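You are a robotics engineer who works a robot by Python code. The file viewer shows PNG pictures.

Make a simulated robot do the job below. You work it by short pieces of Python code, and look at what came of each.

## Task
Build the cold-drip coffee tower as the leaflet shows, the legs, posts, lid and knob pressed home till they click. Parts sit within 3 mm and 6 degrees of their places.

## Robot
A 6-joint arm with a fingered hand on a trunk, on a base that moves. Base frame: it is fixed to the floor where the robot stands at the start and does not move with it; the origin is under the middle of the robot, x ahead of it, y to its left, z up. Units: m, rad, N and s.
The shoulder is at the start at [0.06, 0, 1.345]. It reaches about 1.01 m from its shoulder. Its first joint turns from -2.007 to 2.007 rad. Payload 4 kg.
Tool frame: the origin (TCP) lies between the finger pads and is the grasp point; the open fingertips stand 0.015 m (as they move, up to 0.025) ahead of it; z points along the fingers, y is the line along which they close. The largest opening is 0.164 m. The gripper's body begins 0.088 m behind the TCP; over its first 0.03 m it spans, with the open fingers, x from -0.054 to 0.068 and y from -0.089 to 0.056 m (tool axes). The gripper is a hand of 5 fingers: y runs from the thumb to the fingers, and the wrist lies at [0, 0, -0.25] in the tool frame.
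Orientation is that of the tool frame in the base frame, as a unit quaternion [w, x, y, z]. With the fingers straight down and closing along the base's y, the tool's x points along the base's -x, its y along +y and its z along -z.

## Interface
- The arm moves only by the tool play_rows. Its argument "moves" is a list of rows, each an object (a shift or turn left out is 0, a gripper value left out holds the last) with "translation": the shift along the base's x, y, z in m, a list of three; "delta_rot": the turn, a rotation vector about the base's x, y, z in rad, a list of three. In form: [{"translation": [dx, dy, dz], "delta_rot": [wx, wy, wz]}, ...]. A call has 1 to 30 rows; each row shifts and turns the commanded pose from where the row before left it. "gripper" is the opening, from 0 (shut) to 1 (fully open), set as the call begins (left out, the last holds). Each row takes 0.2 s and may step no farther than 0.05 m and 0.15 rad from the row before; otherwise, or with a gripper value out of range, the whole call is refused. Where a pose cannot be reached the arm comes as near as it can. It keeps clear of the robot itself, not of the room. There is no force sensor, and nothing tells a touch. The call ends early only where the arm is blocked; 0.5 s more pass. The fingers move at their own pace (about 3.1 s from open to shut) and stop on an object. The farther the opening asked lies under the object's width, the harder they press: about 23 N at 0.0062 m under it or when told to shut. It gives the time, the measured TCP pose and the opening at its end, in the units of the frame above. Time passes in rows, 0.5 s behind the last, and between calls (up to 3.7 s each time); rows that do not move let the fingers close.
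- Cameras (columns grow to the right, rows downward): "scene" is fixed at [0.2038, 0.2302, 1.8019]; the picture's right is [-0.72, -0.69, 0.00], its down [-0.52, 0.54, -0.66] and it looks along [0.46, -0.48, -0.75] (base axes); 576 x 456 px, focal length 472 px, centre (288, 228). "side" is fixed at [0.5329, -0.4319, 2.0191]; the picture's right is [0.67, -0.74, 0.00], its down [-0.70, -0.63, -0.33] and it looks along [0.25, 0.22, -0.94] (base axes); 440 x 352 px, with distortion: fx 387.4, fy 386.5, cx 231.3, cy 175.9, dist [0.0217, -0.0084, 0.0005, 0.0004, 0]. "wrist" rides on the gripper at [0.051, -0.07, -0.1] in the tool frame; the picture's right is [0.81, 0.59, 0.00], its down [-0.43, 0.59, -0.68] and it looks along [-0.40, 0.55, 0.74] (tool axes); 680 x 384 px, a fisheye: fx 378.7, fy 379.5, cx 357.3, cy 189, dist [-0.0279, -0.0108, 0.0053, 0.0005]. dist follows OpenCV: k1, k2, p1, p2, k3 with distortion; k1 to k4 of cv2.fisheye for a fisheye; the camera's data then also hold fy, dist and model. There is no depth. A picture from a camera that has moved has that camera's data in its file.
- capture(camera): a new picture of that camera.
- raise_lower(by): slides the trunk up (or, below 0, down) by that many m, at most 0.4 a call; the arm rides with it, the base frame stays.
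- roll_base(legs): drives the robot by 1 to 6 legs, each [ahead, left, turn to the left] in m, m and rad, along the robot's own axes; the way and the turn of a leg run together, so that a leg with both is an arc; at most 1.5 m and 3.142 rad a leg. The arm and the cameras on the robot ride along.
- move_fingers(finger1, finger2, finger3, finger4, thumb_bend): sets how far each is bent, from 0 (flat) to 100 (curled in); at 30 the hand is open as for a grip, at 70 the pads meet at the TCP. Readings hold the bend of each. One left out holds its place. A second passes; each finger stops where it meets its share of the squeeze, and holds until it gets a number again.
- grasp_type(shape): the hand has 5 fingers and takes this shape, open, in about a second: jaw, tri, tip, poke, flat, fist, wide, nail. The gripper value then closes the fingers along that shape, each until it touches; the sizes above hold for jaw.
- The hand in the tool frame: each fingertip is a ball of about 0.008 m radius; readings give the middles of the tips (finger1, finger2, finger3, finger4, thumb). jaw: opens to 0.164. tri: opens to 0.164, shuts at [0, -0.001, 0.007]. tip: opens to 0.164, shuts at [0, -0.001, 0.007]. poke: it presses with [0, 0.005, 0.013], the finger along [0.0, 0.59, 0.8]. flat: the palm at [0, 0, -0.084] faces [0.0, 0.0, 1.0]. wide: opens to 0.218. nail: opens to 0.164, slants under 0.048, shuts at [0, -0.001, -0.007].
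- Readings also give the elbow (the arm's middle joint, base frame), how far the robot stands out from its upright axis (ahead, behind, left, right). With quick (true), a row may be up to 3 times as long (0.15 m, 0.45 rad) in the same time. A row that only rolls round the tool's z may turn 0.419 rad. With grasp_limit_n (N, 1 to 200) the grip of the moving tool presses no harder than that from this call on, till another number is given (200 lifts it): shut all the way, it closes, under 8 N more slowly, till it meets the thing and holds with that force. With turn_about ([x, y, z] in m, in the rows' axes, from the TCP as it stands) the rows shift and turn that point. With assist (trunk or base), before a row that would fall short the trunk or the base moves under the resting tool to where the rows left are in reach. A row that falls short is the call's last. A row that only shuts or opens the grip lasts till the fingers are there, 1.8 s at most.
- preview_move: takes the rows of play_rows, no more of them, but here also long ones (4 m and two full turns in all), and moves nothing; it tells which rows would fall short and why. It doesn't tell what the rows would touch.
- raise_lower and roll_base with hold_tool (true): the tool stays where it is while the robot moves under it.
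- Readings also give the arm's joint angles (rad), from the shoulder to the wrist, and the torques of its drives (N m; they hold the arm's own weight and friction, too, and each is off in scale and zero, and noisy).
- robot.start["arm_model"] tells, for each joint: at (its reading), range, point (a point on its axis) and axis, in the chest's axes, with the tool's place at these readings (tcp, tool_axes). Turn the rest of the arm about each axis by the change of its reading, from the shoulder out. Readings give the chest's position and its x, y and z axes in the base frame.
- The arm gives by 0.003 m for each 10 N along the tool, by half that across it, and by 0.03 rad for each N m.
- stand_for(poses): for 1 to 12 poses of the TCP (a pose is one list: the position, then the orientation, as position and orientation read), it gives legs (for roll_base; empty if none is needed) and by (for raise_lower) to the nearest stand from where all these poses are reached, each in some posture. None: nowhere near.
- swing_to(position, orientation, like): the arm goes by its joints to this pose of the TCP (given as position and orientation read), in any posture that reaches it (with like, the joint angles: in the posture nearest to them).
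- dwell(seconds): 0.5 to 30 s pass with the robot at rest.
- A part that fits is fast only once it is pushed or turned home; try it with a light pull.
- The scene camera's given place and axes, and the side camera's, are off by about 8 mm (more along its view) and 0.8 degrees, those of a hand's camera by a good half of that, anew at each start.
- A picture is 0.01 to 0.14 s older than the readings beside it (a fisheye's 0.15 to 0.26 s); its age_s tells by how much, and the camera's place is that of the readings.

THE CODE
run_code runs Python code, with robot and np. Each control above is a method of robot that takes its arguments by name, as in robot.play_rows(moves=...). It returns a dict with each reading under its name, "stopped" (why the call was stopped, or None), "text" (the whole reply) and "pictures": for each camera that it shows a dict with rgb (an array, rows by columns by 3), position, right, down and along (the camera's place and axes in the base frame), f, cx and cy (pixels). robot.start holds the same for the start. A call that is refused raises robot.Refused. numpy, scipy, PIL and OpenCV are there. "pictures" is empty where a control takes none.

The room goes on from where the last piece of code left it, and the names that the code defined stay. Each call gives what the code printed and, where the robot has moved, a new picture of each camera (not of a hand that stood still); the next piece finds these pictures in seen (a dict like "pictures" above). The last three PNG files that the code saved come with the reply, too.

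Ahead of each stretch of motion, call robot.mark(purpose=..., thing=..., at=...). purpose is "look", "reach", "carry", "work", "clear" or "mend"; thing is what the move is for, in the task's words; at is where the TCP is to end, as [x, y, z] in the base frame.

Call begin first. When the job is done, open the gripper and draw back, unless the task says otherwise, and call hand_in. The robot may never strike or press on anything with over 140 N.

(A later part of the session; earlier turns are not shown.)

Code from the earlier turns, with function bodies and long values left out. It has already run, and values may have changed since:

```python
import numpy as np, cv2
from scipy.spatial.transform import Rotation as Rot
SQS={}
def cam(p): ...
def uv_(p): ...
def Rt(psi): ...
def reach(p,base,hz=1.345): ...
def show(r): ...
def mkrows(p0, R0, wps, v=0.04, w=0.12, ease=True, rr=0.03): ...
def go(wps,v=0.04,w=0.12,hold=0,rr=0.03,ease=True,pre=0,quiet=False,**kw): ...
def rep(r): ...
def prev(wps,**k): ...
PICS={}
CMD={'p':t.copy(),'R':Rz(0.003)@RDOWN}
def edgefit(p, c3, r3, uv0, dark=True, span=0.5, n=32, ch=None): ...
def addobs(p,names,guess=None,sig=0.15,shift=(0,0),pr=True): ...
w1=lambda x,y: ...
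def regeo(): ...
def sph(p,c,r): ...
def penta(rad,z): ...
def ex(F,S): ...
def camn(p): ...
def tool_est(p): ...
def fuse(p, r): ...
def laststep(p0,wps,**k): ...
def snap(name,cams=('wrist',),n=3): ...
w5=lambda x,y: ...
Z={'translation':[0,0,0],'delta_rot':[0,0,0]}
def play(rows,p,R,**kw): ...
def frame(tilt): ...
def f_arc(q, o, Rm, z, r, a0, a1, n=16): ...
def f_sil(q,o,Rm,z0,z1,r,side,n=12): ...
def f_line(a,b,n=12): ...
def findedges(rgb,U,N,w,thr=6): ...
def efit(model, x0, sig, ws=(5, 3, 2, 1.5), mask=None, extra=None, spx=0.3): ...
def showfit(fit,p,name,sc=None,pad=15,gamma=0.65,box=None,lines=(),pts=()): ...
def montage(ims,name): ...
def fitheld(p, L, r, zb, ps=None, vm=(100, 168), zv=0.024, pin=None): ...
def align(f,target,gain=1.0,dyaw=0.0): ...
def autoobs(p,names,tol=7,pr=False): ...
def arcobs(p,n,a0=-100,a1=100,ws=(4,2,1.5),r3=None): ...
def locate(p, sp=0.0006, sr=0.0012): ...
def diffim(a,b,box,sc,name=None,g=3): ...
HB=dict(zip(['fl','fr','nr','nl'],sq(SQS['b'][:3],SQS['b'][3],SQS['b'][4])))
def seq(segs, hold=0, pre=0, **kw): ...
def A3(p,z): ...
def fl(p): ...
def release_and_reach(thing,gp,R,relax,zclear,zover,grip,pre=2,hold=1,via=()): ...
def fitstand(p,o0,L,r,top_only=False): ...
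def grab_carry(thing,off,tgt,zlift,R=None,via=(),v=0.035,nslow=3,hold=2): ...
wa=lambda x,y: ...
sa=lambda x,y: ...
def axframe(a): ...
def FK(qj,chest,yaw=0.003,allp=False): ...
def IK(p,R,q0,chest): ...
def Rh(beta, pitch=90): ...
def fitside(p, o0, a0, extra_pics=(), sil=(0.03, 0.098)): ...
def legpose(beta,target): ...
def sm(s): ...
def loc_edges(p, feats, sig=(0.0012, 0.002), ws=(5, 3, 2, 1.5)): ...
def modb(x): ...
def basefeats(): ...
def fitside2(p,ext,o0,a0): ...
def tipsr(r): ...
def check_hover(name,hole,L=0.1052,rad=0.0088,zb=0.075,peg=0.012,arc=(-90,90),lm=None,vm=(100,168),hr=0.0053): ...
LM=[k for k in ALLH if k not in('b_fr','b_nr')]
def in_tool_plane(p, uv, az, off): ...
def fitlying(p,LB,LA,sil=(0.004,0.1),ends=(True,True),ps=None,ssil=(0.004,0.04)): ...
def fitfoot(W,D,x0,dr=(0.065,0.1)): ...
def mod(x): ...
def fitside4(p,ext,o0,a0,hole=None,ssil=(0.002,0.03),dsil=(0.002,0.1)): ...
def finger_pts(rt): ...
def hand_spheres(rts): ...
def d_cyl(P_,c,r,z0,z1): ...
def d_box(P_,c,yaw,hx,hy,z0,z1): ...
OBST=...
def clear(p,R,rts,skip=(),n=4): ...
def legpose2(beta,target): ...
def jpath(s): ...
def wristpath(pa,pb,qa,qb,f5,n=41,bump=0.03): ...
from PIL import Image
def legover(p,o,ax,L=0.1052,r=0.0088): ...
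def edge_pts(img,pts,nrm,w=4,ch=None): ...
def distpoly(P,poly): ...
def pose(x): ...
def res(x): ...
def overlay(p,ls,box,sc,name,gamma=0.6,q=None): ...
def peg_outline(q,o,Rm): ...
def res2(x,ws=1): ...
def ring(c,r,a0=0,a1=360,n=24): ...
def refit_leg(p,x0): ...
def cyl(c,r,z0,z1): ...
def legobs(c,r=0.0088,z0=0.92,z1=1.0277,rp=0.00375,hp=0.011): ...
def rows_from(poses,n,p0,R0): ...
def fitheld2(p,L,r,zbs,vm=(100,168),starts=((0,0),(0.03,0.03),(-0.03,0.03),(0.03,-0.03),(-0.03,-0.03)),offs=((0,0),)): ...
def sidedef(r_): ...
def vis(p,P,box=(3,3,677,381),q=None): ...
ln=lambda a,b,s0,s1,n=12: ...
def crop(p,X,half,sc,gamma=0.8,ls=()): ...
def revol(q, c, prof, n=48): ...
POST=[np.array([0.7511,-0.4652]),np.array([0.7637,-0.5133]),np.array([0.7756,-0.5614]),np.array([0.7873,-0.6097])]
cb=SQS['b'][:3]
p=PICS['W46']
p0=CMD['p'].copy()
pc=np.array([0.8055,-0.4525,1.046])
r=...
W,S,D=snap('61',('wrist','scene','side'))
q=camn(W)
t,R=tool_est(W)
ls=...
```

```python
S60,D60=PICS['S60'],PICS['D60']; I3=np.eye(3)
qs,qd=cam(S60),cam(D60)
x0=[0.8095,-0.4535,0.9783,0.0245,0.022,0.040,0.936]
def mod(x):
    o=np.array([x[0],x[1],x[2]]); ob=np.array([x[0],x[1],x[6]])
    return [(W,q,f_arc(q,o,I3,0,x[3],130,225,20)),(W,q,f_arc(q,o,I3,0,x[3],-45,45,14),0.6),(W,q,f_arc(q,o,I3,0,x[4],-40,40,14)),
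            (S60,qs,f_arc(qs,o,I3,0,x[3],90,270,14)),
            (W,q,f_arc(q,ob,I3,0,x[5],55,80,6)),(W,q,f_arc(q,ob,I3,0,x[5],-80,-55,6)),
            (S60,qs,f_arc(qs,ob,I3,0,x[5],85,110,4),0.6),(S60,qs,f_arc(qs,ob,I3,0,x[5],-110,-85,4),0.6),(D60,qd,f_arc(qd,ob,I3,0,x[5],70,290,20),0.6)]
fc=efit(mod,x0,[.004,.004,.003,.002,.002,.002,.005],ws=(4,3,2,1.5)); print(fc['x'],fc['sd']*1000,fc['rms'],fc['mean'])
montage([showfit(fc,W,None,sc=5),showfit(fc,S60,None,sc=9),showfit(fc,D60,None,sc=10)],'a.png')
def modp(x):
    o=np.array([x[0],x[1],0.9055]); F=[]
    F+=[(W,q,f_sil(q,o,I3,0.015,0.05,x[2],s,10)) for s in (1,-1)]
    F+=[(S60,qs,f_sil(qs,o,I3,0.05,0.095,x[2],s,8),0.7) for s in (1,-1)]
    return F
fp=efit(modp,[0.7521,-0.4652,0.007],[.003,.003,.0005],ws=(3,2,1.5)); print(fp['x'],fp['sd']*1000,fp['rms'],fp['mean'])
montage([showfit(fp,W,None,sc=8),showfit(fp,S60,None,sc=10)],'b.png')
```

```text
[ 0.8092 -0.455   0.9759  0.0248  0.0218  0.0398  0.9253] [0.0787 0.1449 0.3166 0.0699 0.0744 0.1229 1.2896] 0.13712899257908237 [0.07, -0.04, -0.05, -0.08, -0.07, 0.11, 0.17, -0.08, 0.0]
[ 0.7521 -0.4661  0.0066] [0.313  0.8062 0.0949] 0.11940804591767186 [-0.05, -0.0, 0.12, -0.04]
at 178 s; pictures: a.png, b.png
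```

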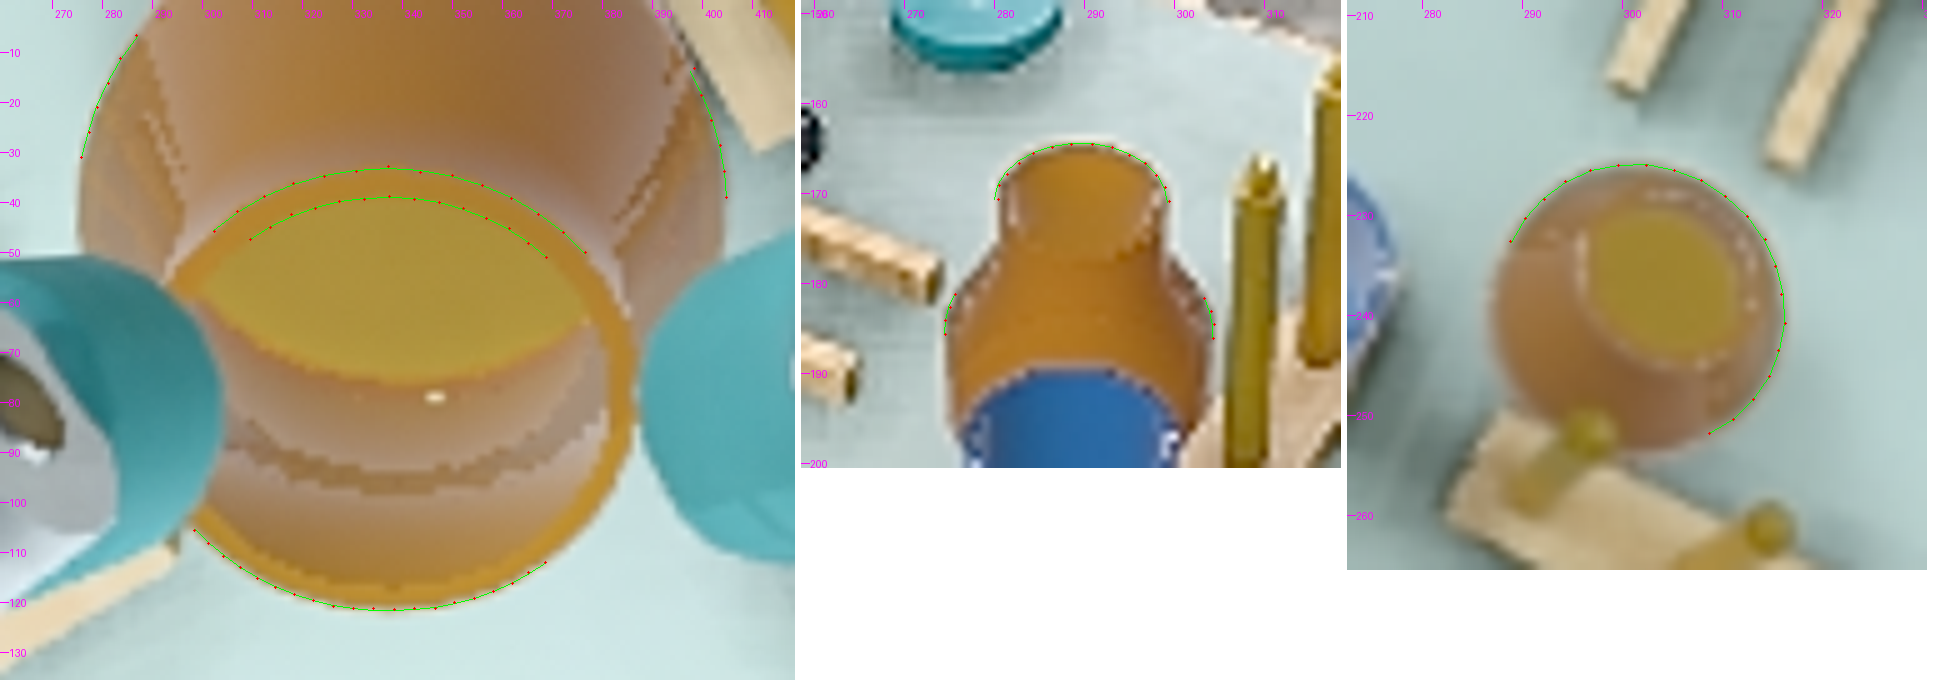

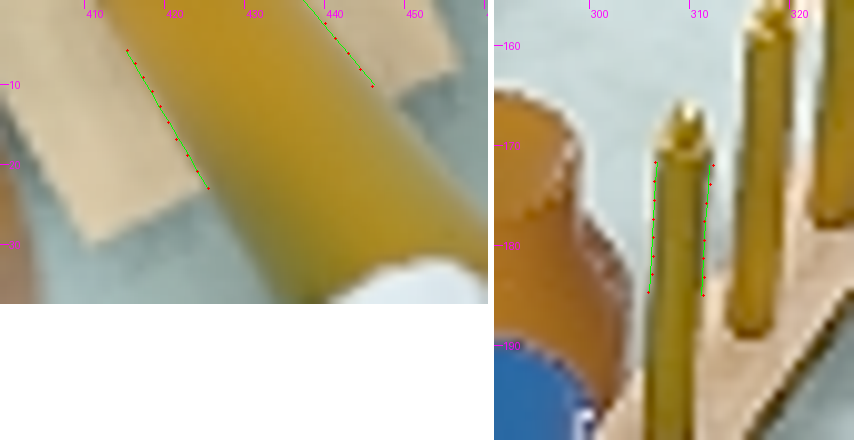

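```python
CAR=dict(c=np.array([0.8092,-0.455]),top=0.9759,r=0.0248)
POST=[c+[0.001,-0.001] for c in POST]
for i,c in enumerate(POST): OBST['post%d'%(i+1)]=legobs(c,0.0067,0.9,1.0095,0.0035,0.011)
pa,pb_=PICS['W46'],PICS['W45']; qa_,qb_=camn(pa),camn(pb_); pc_=PICS['W47']; qc_=camn(pc_)
def modw(x):
    return [(pp,qq,vis(pp,ring([cb[0],cb[1],x[0]],x[1],20,115,40),q=qq)[1:-1][:14]) for pp,qq in ((pa,qa_),(pb_,qb_),(pc_,qc_))]
for z0,r0 in ((0.9105,0.040),(0.9085,0.0416),(0.9125,0.039)):
    try:
        fw=efit(modw,[z0,r0],[.004,.003],ws=(8,5,3,2)); print(fw['x'],fw['sd']*1000,fw['rms'])
    except Exception as e: print('err',e)
montage([overlay(pp,[ring([cb[0],cb[1],fw['x'][0]],fw['x'][1],n=60)],bx,5,None) for pp,bx in ((pa,(530,0,680,120)),(pb_,(530,0,680,120)),(PICS['W57'],(130,0,300,120)))],'a.png')
for psi in np.arange(12,27,1.5):
    print(psi,clear(np.array([0.8092,-0.455,0.975]),Rt(psi),[0.0375]*5,n=2))
for psi in np.arange(-42,52,2):
    print(psi,clear(np.array([0.8523,-0.0292,0.9945]),Rt(psi),[0.036]*5,n=2),end=' ' if psi%4 else '\n')
```

```text
err operands could not be broadcast together with shapes (13,2) (14,2) 
err operands could not be broadcast together with shapes (0,2) (14,2) 
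[0.9067 0.0417] [0.3602 0.2499] 0.23402395633874334
12.0 [('post1', 2.2), ('post2', 11.7)]
13.5 [('post1', 3.6), ('post2', 10.1)]
15.0 [('post1', 5.0), ('post2', 8.5)]
16.5 [('post1', 6.4), ('post2', 6.9)]
18.0 [('post2', 5.4), ('post1', 7.8)]
19.5 [('post2', 3.9), ('post1', 9.2)]
21.0 [('post2', 2.4), ('post1', 10.5)]
22.5 [('post2', 1.0), ('post1', 11.9)]
24.0 [('post2', -0.3), ('post1', 13.3)]
25.5 [('post2', -1.5), ('post1', 14.6)]
-42 [('leg_nl', 1.7), ('leg_nr', 2.5)] -40 [('leg_nr', 1.1), ('leg_nl', 2.8)]
-38 [('leg_nr', -0.1), ('leg_nl', 4.1)] -36 [('leg_nr', -1.0), ('leg_nl', 5.5)]
-34 [('leg_nr', -1.6), ('leg_nl', 7.2)] -32 [('leg_nr', -1.9), ('leg_nl', 8.9)]
-30 [('leg_nr', -1.9), ('leg_fr', 7.6)] -28 [('leg_nr', -1.6), ('leg_fr', 5.8)]
-26 [('leg_nr', -0.9), ('leg_fr', 4.0)] -24 [('leg_nr', 0.1), ('leg_fr', 2.5)]
-22 [('leg_fr', 1.1), ('leg_nr', 1.3)] -20 [('leg_fr', -0.1), ('leg_nr', 2.7)]
-18 [('leg_fr', -1.0), ('leg_nr', 4.3)] -16 [('leg_fr', -1.6), ('leg_nr', 6.0)]
-14 [('leg_fr', -1.9), ('leg_nr', 7.9)] -12 [('leg_fr', -1.9), ('leg_fl', 8.6)]
-10 [('leg_fr', -1.5), ('leg_fl', 6.9)] -8 [('leg_fr', -0.8), ('leg_fl', 5.3)]
-6 [('leg_fr', 0.1), ('leg_fl', 3.8)] -4 [('leg_fr', 1.3), ('leg_fl', 2.6)]
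-2 [('leg_fl', 1.5), ('leg_fr', 2.8)] 0 [('leg_fl', 0.7), ('leg_fr', 4.4)]
2 [('leg_fl', 0.1), ('leg_fr', 6.1)] 4 [('leg_fl', -0.1), ('leg_fr', 7.9)]
6 [('leg_fl', -0.1), ('leg_nl', 8.6)] 8 [('leg_fl', 0.2), ('leg_nl', 6.9)]
10 [('leg_fl', 0.8), ('leg_nl', 5.3)] 12 [('leg_fl', 1.7), ('leg_nl', 3.8)]
14 [('leg_nl', 2.6), ('leg_fl', 2.8)] 16 [('leg_nl', 1.5), ('leg_fl', 4.1)]
18 [('leg_nl', 0.7), ('leg_fl', 5.6)] 20 [('leg_nl', 0.1), ('leg_fl', 7.2)]
22 [('leg_nl', -0.1), ('leg_fl', 9.0)] 24 [('leg_nl', -0.1), ('leg_nr', 7.6)]
26 [('leg_nl', 0.2), ('leg_nr', 5.8)] 28 [('leg_nl', 0.8), ('leg_nr', 4.1)]
30 [('leg_nl', 1.7), ('leg_nr', 2.5)] 32 [('leg_nr', 1.1), ('leg_nl', 2.8)]
34 [('leg_nr', -0.1), ('leg_nl', 4.1)] 36 [('leg_nr', -1.0), ('leg_nl', 5.5)]
38 [('leg_nr', -1.6), ('leg_nl', 7.2)] 40 [('leg_nr', -1.9), ('leg_nl', 8.9)]
42 [('leg_nr', -1.9), ('leg_fr', 7.6)] 44 [('leg_nr', -1.6), ('leg_fr', 5.8)]
46 [('leg_nr', -0.9), ('leg_fr', 4.0)] 48 [('leg_nr', 0.1), ('leg_fr', 2.5)]
50 [('leg_fr', 1.1), ('leg_nr', 1.3)]
at 178 s; pictures: none, as the robot has not moved
```

```python
ZW=0.9066
def Rtt(psi,tx=0,ty=0): return Rt(psi)@Rot.from_rotvec(np.radians([tx,ty,0])).as_matrix()
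best=[]
for psi in np.arange(12,19,1.):
    Rg=Rtt(psi,-3); pg=np.array([0.8092,-0.455,0.9678])-Rg[:,2]*0.0065
    print(psi,clear(pg,Rg,[0.0365]*5,n=2),clear(pg+[0.8523-0.8092,-0.0292+0.455,ZW-0.891],Rg,[0.036]*5,n=2))
Rg=Rtt(15,-3); pg=np.array([0.8092,-0.455,0.9678])-Rg[:,2]*0.0065
off=t-CMD['p']; rerr=Rot.from_matrix(R@CMD['R'].T).as_rotvec(); print(off,rerr)
pgc=pg-off
r=go([(pgc+[0,0,0.045],Rg),(pgc+[0,0,0.022],Rg)],v=0.012,w=0.04,hold=2,rr=0.01)
W,S=snap('62',('wrist','scene'))
autoobs(W,[k for k in LM if k[0]=='u']); locate(W); q=camn(W); t,R=tool_est(W); print('tool-cmd',(t-CMD['p'])*1000)
ls=[ring([0.8092,-0.455,0.9759],0.0248,n=48)]+sum([legover(W,np.array([c[0],c[1],0.9055]),np.array([0,0,1.]),0.104,0.0067)[1] for c in POST[:2]],[])
overlay(W,ls,(240,0,680,260),3,'a.png',gamma=0.8)
```

```text
12.0 [('post1', 3.2), ('post2', 9.1)] [('leg_fl', 2.0), ('leg_nl', 3.8)]
13.0 [('post1', 4.1), ('post2', 8.0)] [('leg_fl', 2.4), ('leg_nl', 3.2)]
14.0 [('post1', 5.0), ('post2', 7.0)] [('leg_nl', 2.7), ('leg_fl', 2.9)]
15.0 [('post1', 5.9), ('post2', 5.9)] [('leg_nl', 2.2), ('leg_fl', 3.4)]
16.0 [('post2', 4.8), ('post1', 6.8)] [('leg_nl', 1.8), ('leg_fl', 4.0)]
17.0 [('post2', 3.8), ('post1', 7.7)] [('leg_nl', 1.5), ('leg_fl', 4.7)]
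18.0 [('post2', 2.7), ('post1', 8.6)] [('leg_nl', 1.2), ('leg_fl', 5.3)]
[-0.0003  0.0009  0.0008] [ 0.0038  0.0059 -0.0048]
t 179.3 cmd [ 0.8096 -0.4562  0.9955] read-cmd [ 0.2  2.7 -1. ] rot [-4.   0.7 -2.9] gap 0.0568
   bend [56.0, 56.0, 56.0, 56.0, 56.0] tq [-0.61, -20.97, -0.15, -6.53, -0.04, 0.17, -0.03] q [0.243, 0.726, 0.0, 1.916, 0.084, 0.524, -2.145] chest [0.2773, -0.3488, 1.344]
   snap 62 cam-cmd [-0.5  0.9  0.9] rot [-1.6  1.4 -3.1]
  obs W62 {'u_fl': [1.2, -0.5], 'u_fr': [0.9, -0.5], 'u_nr': [1.0, -0.5]}
  locate W62 [-0.52  0.25 -0.1   0.62  1.13 -0.37] rms 0.10 []
tool-cmd [0.5589 1.6799 0.24  ]
at 179 s; pictures: scene, wrist, side, a.png
```

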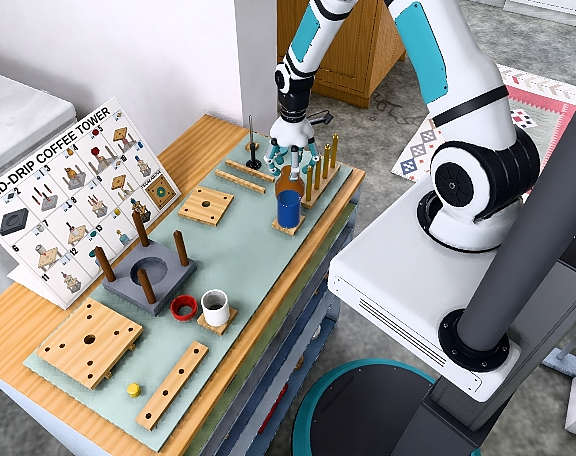

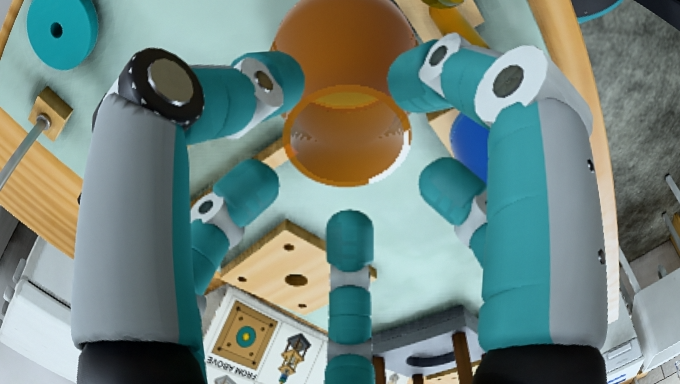

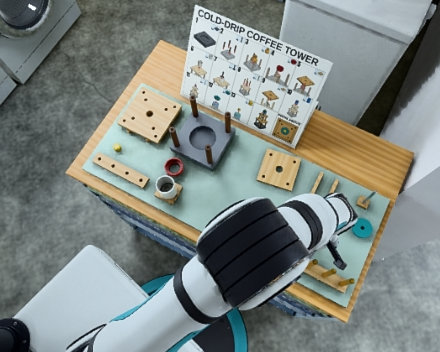

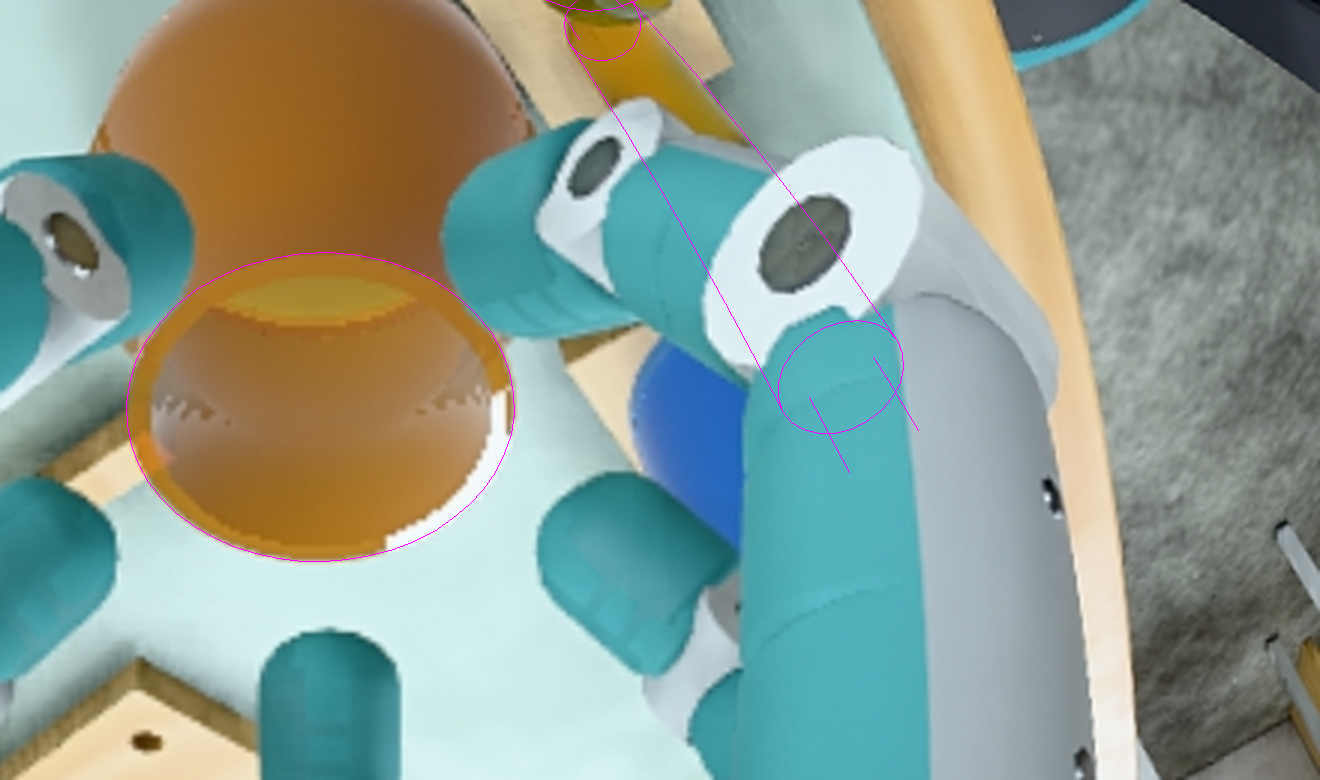

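```python
off=t-CMD['p']; pgc=pg-off
r=go([(pgc+[0,0,0.015],Rg),(pgc,Rg)],v=0.007,rr=0.004)
r=play([Z]*7,CMD['p'],CMD['R'],gripper=0,grasp_limit_n=12); sidedef(r)
W,S=snap('63',('wrist','scene'))
autoobs(W,[k for k in LM if k[0]=='u']); locate(W); q=camn(W); t,R=tool_est(W); print('tool-cmd',(t-CMD['p'])*1000)
def fitring(p,c0,rad,arcs,n0=(0,0),sig=(.003,.003,.002,.03,.03),ws=(5,3,2,1.5),extra=None):
    q=camn(p)
    def mod(x):
        Rm=frame(x[3:5]); F=[(p,q,f_arc(q,x[:3],Rm,z,r_,a0,a1,max(6,int((a1-a0)/6)))) for (z,r_,a0,a1) in arcs]
        return F+(extra(x[:3],Rm) if extra else [])
    f=efit(mod,list(c0)+list(n0),list(sig),ws=ws); f['o']=f['x'][:3]; f['ax']=frame(f['x'][3:5])[:,2]; f['t'],f['R']=tool_est(p)
    print('ring',np.round(f['o'],4),'tilt',np.round(np.degrees(f['x'][3:5]),2),'sd',np.round(f['sd']*1000,2),'rms %.2f'%f['rms'],f['mean'],'in tool',np.round(f['R'].T@(f['o']-f['t'])*1000,1)); return f
overlay(W,[ring([0.8092,-0.455,0.9759],0.0248,n=48),ring([0.8092,-0.455,0.9759],0.0218,n=48),ring([0.8092,-0.455,0.9253],0.0398,n=48)],(240,0,460,260),4,'a.png',gamma=0.8)
```

```text
t 180.7 cmd [ 0.8087 -0.457   0.9741] read-cmd [-0.2  1.7  1.7] rot [-4.3  2.7 -2.8] gap 0.0568
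   bend [56.0, 56.0, 56.0, 56.0, 56.0] tq [-1.14, -21.31, -0.22, -6.1, 0.05, 0.0, -0.08] q [0.244, 0.777, 0.0, 1.902, 0.089, 0.489, -2.154] chest [0.2775, -0.3488, 1.344]
t 182.6 cmd [ 0.8087 -0.457   0.9741] read-cmd [0.1 1.4 1.3] rot [-4.   0.7 -2.9] gap 0.0426
   bend [61.0, 60.0, 59.0, 60.0, 60.0] tq [-0.82, -21.77, -0.36, -6.44, -0.05, 0.01, -0.08] q [0.246, 0.777, 0.0, 1.901, 0.089, 0.489, -2.154] chest [0.2774, -0.3488, 1.344]
   r [28.7 30.  31.2 29.5 28.4] side [ 0.2  0.7 -0.3  0.2  0.2] z [6.  5.8 5.9 6.2 6. ]
   snap 63 cam-cmd [0.5 0.2 0.9] rot [-2.3  0.4 -5.8]
  obs W63 {'u_fl': [-1.0, 0.8], 'u_fr': [-0.8, 0.7], 'u_nr': [-0.5, 0.5]}
  locate W63 [ 0.17 -0.18  0.29 -1.19 -1.16  0.5 ] rms 0.18 []
tool-cmd [-0.0278  0.9073  0.7188]
at 183 s; pictures: scene, wrist, side, a.png
```

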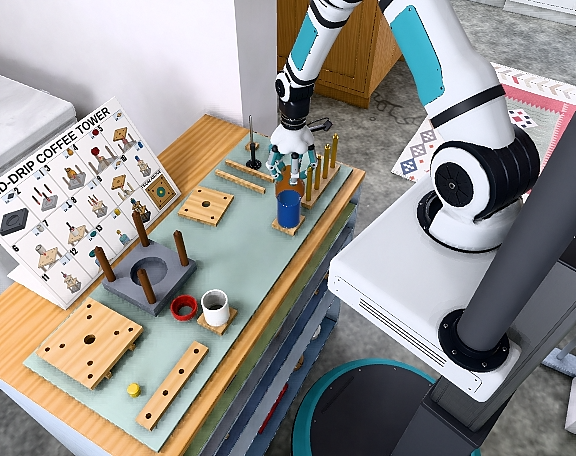

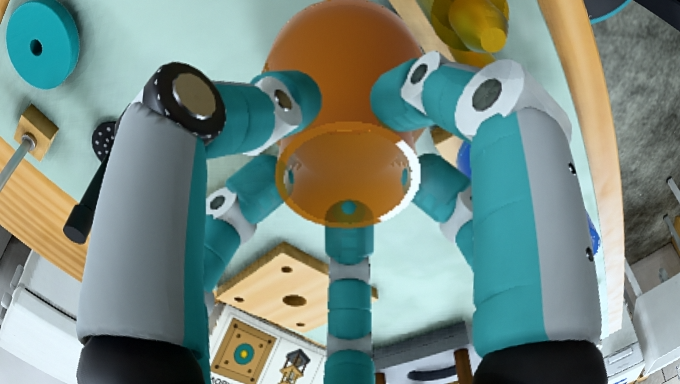

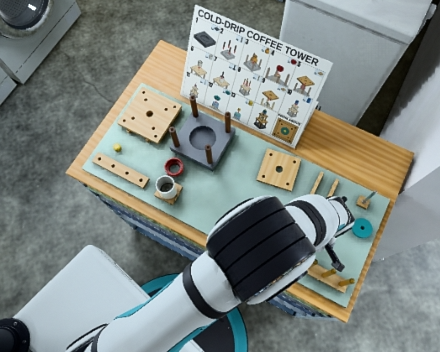

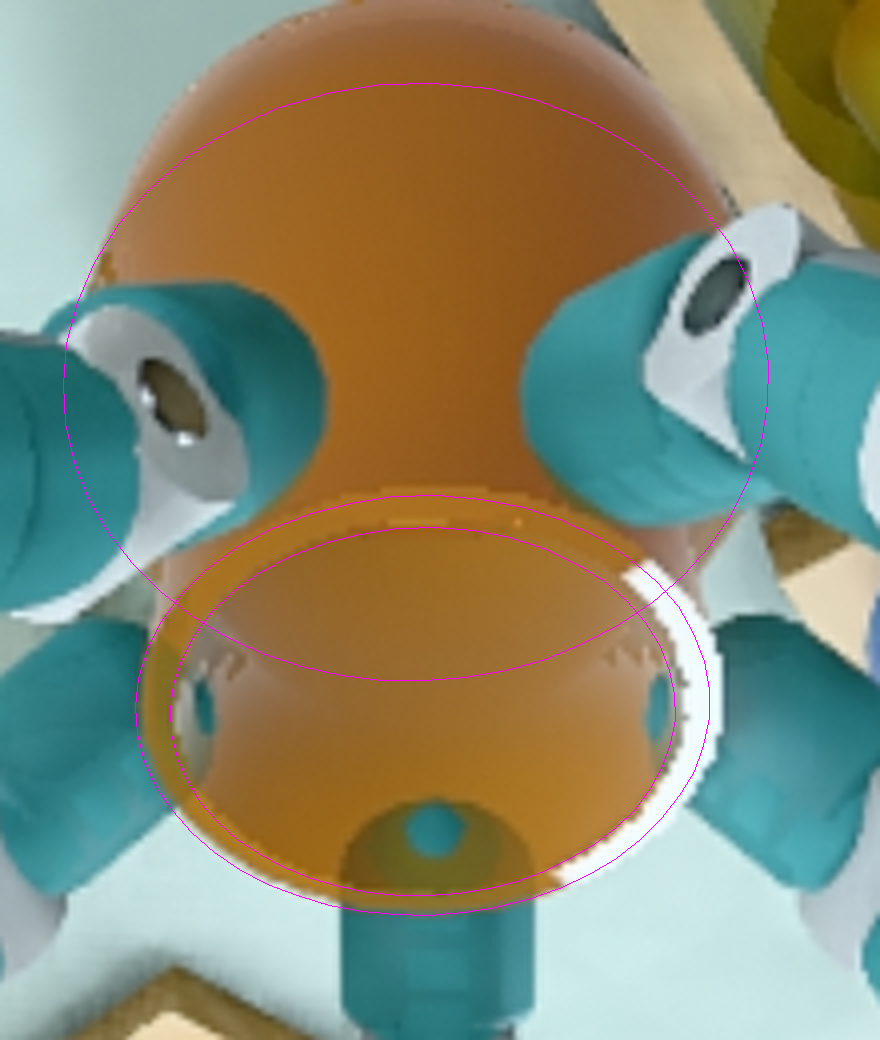

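```python
fr0=fitring(W,[0.8087,-0.4553,0.9759],0.0248,[(0,0.0248,-30,30),(0,0.0248,120,150),(0,0.0248,-150,-120),(0,0.0218,70,110),(0,0.0218,-110,-70)],sig=(.003,.003,.002,.005,.005))
oc_t=fr0['R'].T@(fr0['o']-fr0['t']); print(oc_t)
robot.mark(purpose='carry',thing='carafe',at=[0.8523,-0.0292,0.99])
p0=CMD['p'].copy(); Rp=Rtt(14,-3)
ph=np.array([0.8523,-0.0292,ZW+0.0849+0.035])-Rp@oc_t-np.array([0,0.0013,0])
print(ph)
r=go([(p0+[0,0,0.012],Rg)],v=0.005); sidedef(r)
if min(np.hypot(*np.array(r['fingertips'])[:,:2].T))>0.026:
    r=go([(p0+[0.002,0.002,0.125],Rg),(np.array([0.832,-0.26,1.145]),Rp),(np.array([ph[0],ph[1]-0.003,1.145]),Rp),(ph+[0,0,0.05],Rp),(ph,Rp)],v=0.032,hold=2,rr=0.02); sidedef(r)
    W,S,D=snap('64',('wrist','scene','side'))
```

```text
ring [ 0.808  -0.4558  0.9766] tilt [ 0.04 -0.45] sd [0.14 0.28 0.31 3.79 5.82] rms 0.34 [0.09, -0.1, 0.34, 0.26, -0.48] in tool [ 0.6  0.5 -1.8]
[ 0.0006  0.0005 -0.0018]
[ 0.853  -0.0308  1.0247]
t 183.6 cmd [ 0.8087 -0.457   0.9861] read-cmd [ 1.1  0.9 -0.4] rot [-4.   0.7 -2.9] gap 0.0426
   bend [61.0, 60.0, 59.0, 60.0, 60.0] tq [-0.96, -21.91, -0.17, -6.34, -0.08, 0.19, -0.03] q [0.244, 0.749, 0.0, 1.911, 0.087, 0.506, -2.15] chest [0.2775, -0.3489, 1.344]
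   r [28.7 30.  31.2 29.5 28.4] side [ 0.2  0.7 -0.3  0.2  0.2] z [6.  5.8 5.9 6.2 6. ]
t 189.1 cmd [ 0.853  -0.0308  1.0247] read-cmd [ 1.4  2.8 -0.2] rot [-4.2  1.3 -5.7] gap 0.0426
   bend [61.0, 60.0, 59.0, 60.0, 60.0] tq [-0.59, -26.41, -0.36, -8.56, 0.03, 0.12, -0.11] q [-0.532, 0.876, 0.0, 1.499, 0.07, 0.754, -1.328] chest [0.2772, -0.3464, 1.3451]
   r [28.7 30.  31.2 29.5 28.4] side [ 0.2  0.7 -0.3  0.2  0.2] z [6.  5.8 5.9 6.2 6. ]
   snap 64 cam-cmd [0.8 2.1 0.5] rot [-2.1  0.6 -5.5]
at 189 s; pictures: scene, wrist, side
```

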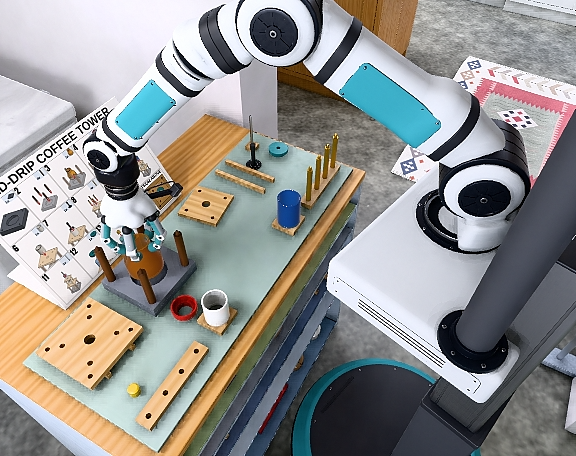

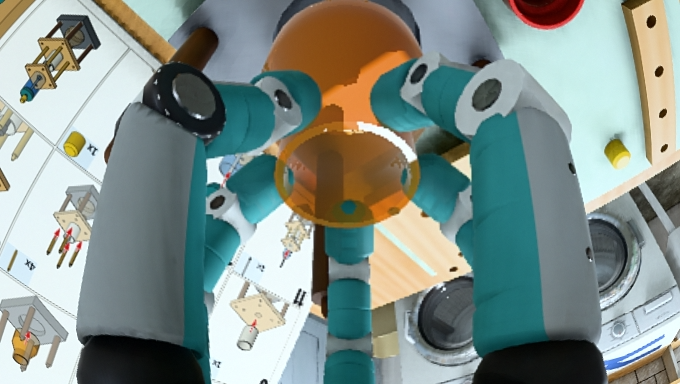

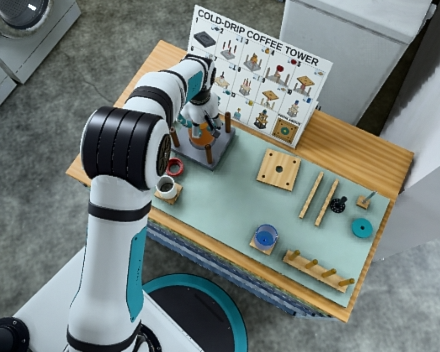

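```python
q=cam(W); C,H=basefeats()
feats=[ring(cb,0.0416,n=72),ln(C[0],C[1],0,1,30),ln(C[1],C[2],0,1,30),ln(C[2],C[3],0,1,30),ln(C[3],C[0],0,1,30)]
ls=feats+sum([legover(W,HB[k],np.array([0,0,1.]))[1] for k in ('fr','nl','fl')],[])
overlay(W,ls,(130,0,560,200),3,'a.png',gamma=0.7)
p63=PICS['W63']
a=np.uint8(np.clip(0.5*p63['rgb'][0:240,240:460].astype(float)+0.5*W['rgb'][0:240,240:460],0,255))
montage([Image.fromarray(np.uint8(p63['rgb'][0:240,240:460])).resize((660,720),Image.LANCZOS),Image.fromarray(np.uint8(W['rgb'][0:240,240:460])).resize((660,720),Image.LANCZOS)],'b.png')
montage([crop(S,[0.8523,-0.0292,0.95],40,9),crop(D,[0.8523,-0.0292,0.95],36,10)],'c.png')
```

```text
at 189 s; pictures: a.png, b.png, c.png
```

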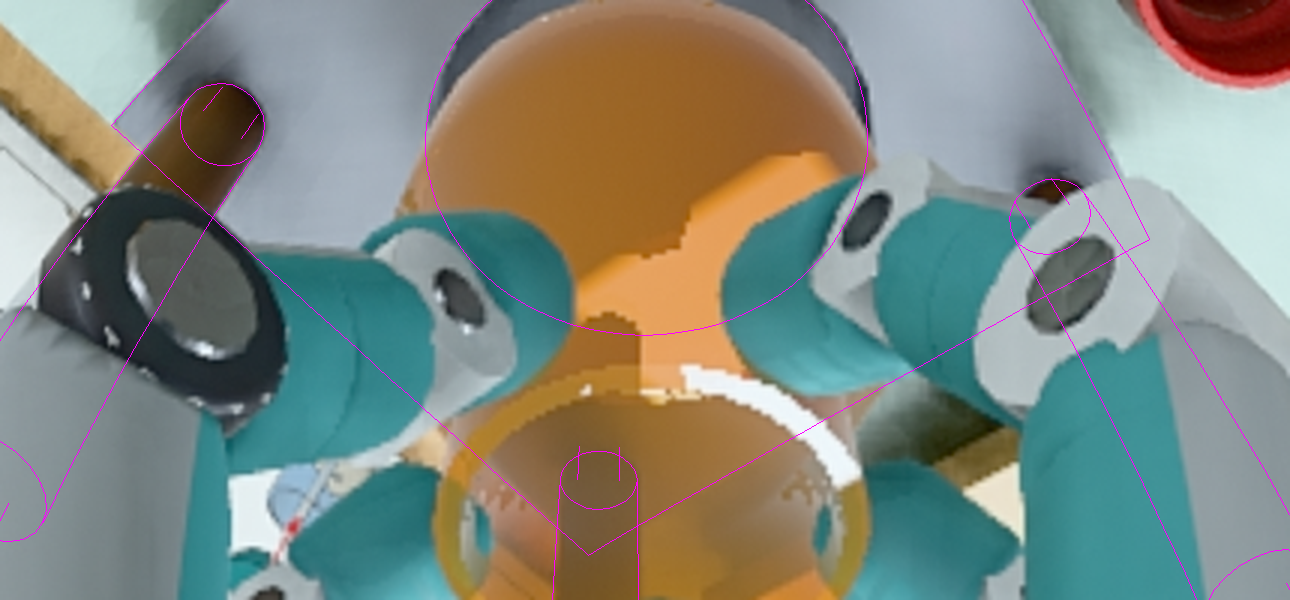

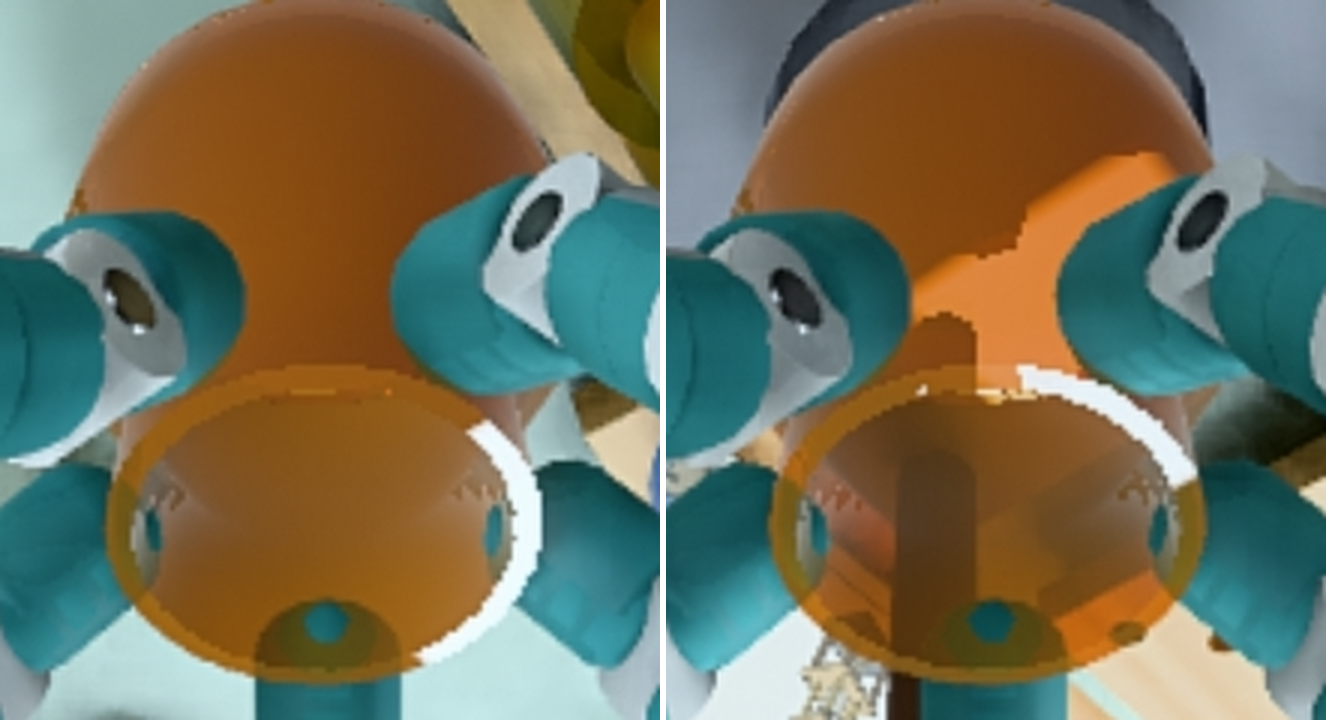

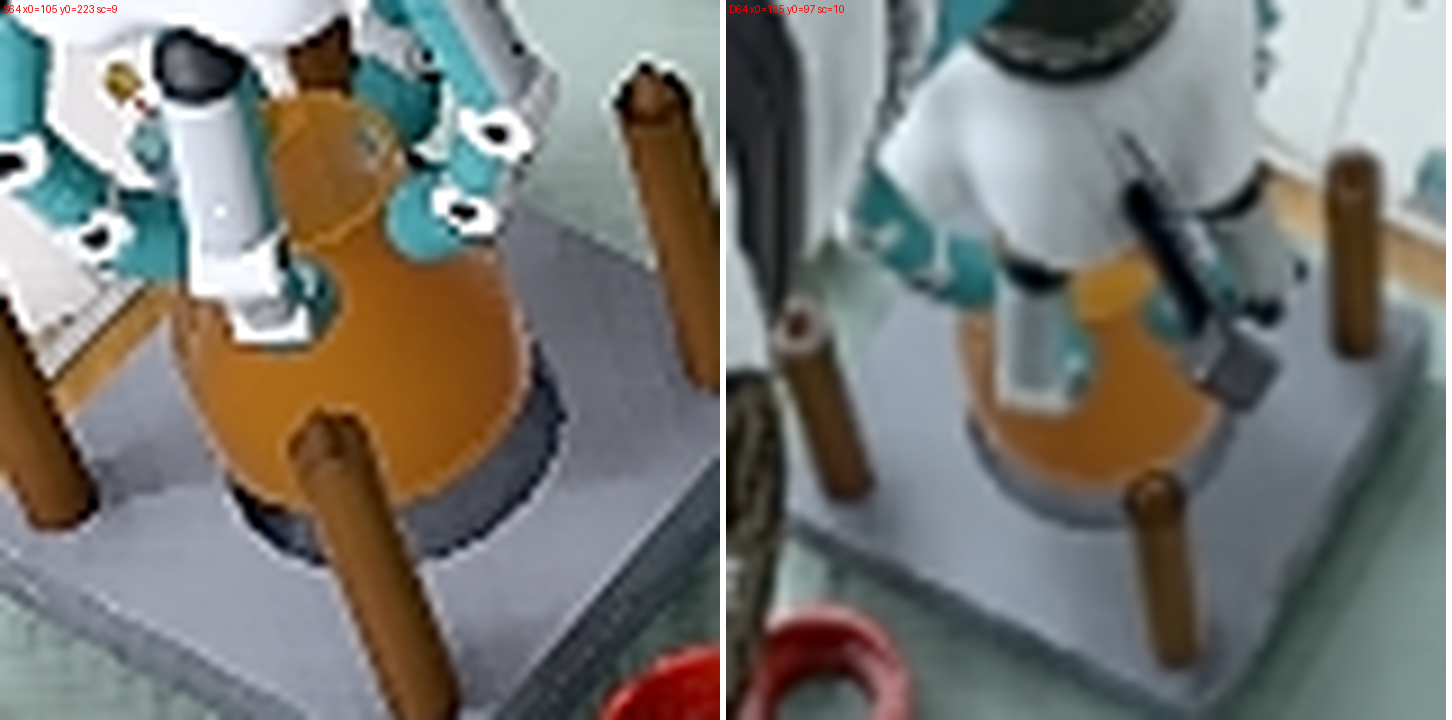

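```python
def legfeat(q,c,z0,z1,sides=(1,-1),r_=0.0088): return [f_sil(q,np.array(c,float),I3,z0,z1,r_,s,8) for s in sides]
wa=f_arc(q,np.array(cb),I3,0,0.0416,42,72,8); wb=f_arc(q,np.array(cb),I3,0,0.0416,-72,-42,8)
fe=[wa,wb,ln(C[1],C[2],0.02,0.2,8),ln(C[3],C[2],0.14,0.4,8),f_arc(q,HB['fr'],I3,0,0.0088,-80,80,10),f_arc(q,HB['nl'],I3,0,0.0088,-40,40,6)]+legfeat(q,HB['fr'],0.003,0.022)
fl_=loc_edges(W,fe,ws=(3,2,1.5)); print(fl_['sd']*1000)
q63=camn(p63)
fb=efit(lambda x:[(p63,q63,f_arc(q63,np.array([fr0['o'][0]+x[2],fr0['o'][1],x[0]]),I3,0,x[1],-60,60,24))],[0.896,0.039,0],[.005,.002,.001],ws=(5,3,2,1.5)); print(fb['x'],fb['rms'])
zb_=fb['x'][0]-fr0['o'][2]; rb_=fb['x'][1]
arcs=[(0,0.0248,-30,30),(0,0.0248,120,150),(0,0.0248,-150,-120),(0,0.0218,70,110),(0,0.0218,-110,-70),(zb_,rb_,-60,-12),(zb_,rb_,12,60)]
fa=fitring(p63,fr0['o'],0,arcs)
t,R=tool_est(W); fr1=fitring(W,t+R@oc_t,0,arcs)
def foot(f,h=0.0849): return f['o']-h*f['ax']
print('foot at pick',foot(fa),'foot now - well',(foot(fr1)-cb)*1000,'tool-cmd',(t-CMD['p'])*1000)
qs=cam(S); qd=cam(D); Rm=frame(fr1['x'][3:5])
montage([showfit(fr1,W,None,sc=3),crop(S,[0.8523,-0.0292,0.95],30,11,ls=[f_arc(qs,fr1['o'],Rm,zb_,rb_,-90,90,30),f_arc(qs,fr1['o'],Rm,-0.048,0.04,-180,180,40),ring(cb,0.0416,n=48)]),
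   crop(D,[0.8523,-0.0292,0.95],26,12,ls=[f_arc(qd,fr1['o'],Rm,zb_,rb_,-90,90,30),ring(cb,0.0416,n=48)])],'a.png')
```

```text
loc W64 [-1.08 -0.41  1.29  0.72 -0.86 -0.68] rms 0.19 [-0.25, 0.03, -0.1, 0.03, -0.11, 0.0, -0.4, 0.05]
[0.4244 0.3992 0.2047 1.9908 1.7029 1.0222]
[ 0.893   0.0394 -0.0001] 0.2442661538819434
ring [ 0.8079 -0.456   0.9769] tilt [ 0.04 -0.21] sd [0.08 0.09 0.11 1.8  1.13] rms 0.29 [0.09, -0.11, 0.37, 0.16, -0.66, 0.04, -0.05] in tool [ 0.8  0.4 -2.1]
ring [ 0.8546 -0.0281  1.0256] tilt [ 0.21 -0.38] sd [0.07 0.09 0.12 1.31 1.18] rms 0.24 [0.07, 0.07, -0.29, 0.02, 0.31, 0.03, -0.07] in tool [ 0.6  0.2 -2. ]
foot at pick [ 0.8078 -0.4557  0.892 ] foot now - well [ 1.9666  1.6421 18.2187] tool-cmd [ 2.2264  2.716  -0.997 ]
at 189 s; pictures: a.png
```

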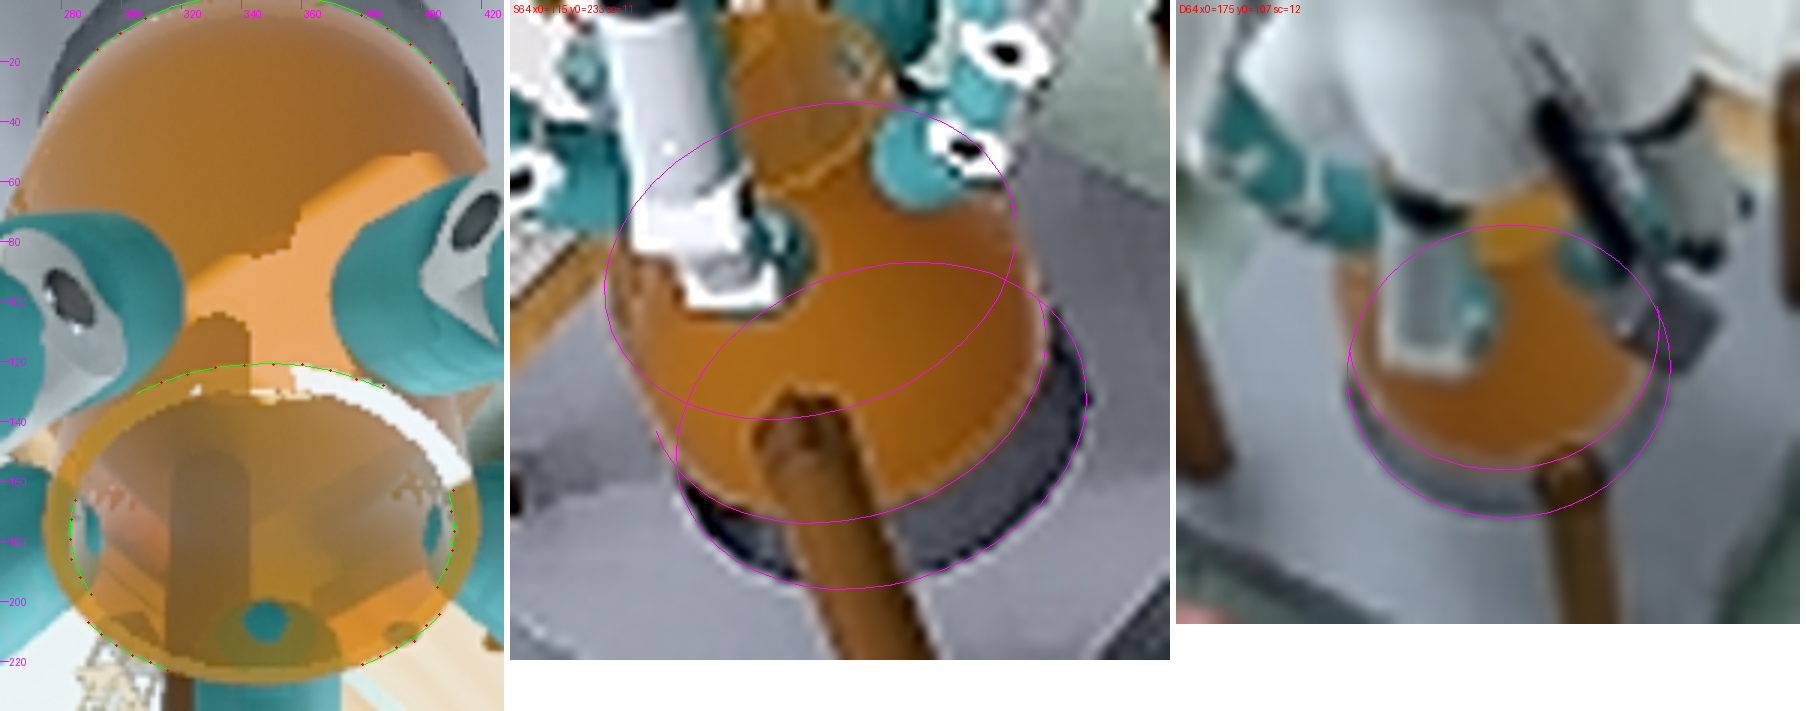

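```python
fa2=dict(fr1); fa2['o']=foot(fr1)
pn,Rn=align(fa2,np.array([cb[0],cb[1],ZW])); print(pn,CMD['p'])
r=seq([([(pn+[0,0,0.024],Rn)],dict(v=0.004,ease=False)),([(pn+[0,0,0.011],Rn)],dict(v=0.0033,ease=False))],hold=2); sidedef(r)
W,S=snap('65',('wrist','scene')); q=cam(W)
fe=[ln(C[1],C[2],0.02,0.15,8),ln(C[3],C[2],0.2,0.4,8),f_arc(q,HB['fr'],I3,0,0.0088,-80,80,10)]+legfeat(q,HB['fr'],0.003,0.012)
fl_=loc_edges(W,fe,ws=(3,2,1.5)); t,R=tool_est(W)
arcs2=arcs[:5]
fr2=fitring(W,t+R@oc_t,0,arcs2,sig=(.003,.003,.002,.004,.004)); print('foot - well',(foot(fr2)-[cb[0],cb[1],ZW])*1000,'tool-cmd',(t-CMD['p'])*1000)
overlay(W,fe+[ring(cb,0.0416,n=72)],(130,0,560,240),3,'a.png',gamma=0.7)
```

```text
[ 0.8507 -0.0319  0.9905] [ 0.853  -0.0308  1.0247]
t 191.2 cmd [ 0.8507 -0.0319  1.0015] read-cmd [0.1 1.3 0.5] rot [ 2.4  5.  -5.8] gap 0.0426
   bend [61.0, 60.0, 59.0, 60.0, 60.0] tq [-0.97, -26.47, -0.42, -7.91, 0.05, 0.14, -0.08] q [-0.531, 0.911, 0.0, 1.506, 0.073, 0.71, -1.333] chest [0.2773, -0.3464, 1.3451]
   r [28.3 30.  31.2 29.5 28.4] side [-0.3  0.7 -0.3  0.2  0.2] z [4.9 5.8 5.9 6.2 6. ]
   snap 65 cam-cmd [-0.4  0.3 -0.4] rot [ 4.6  2.8 -5.2]
  loc W65 [-0.29 -0.04  0.29  0.08 -0.73  0.51] rms 0.15 [-0.11, -0.02, 0.03, -0.04, -0.3]
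ring [ 0.8502 -0.0311  1.0035] tilt [ 0.03 -0.23] sd [0.09 0.16 0.18 2.77 3.5 ] rms 0.14 [0.09, -0.07, -0.01, -0.02, -0.03] in tool [ 0.6  0.1 -2.1]
foot - well [-2.1496 -1.5372 11.9625] tool-cmd [ 0.0925  0.8948 -0.1775]
at 191 s; pictures: scene, wrist, side, a.png
```

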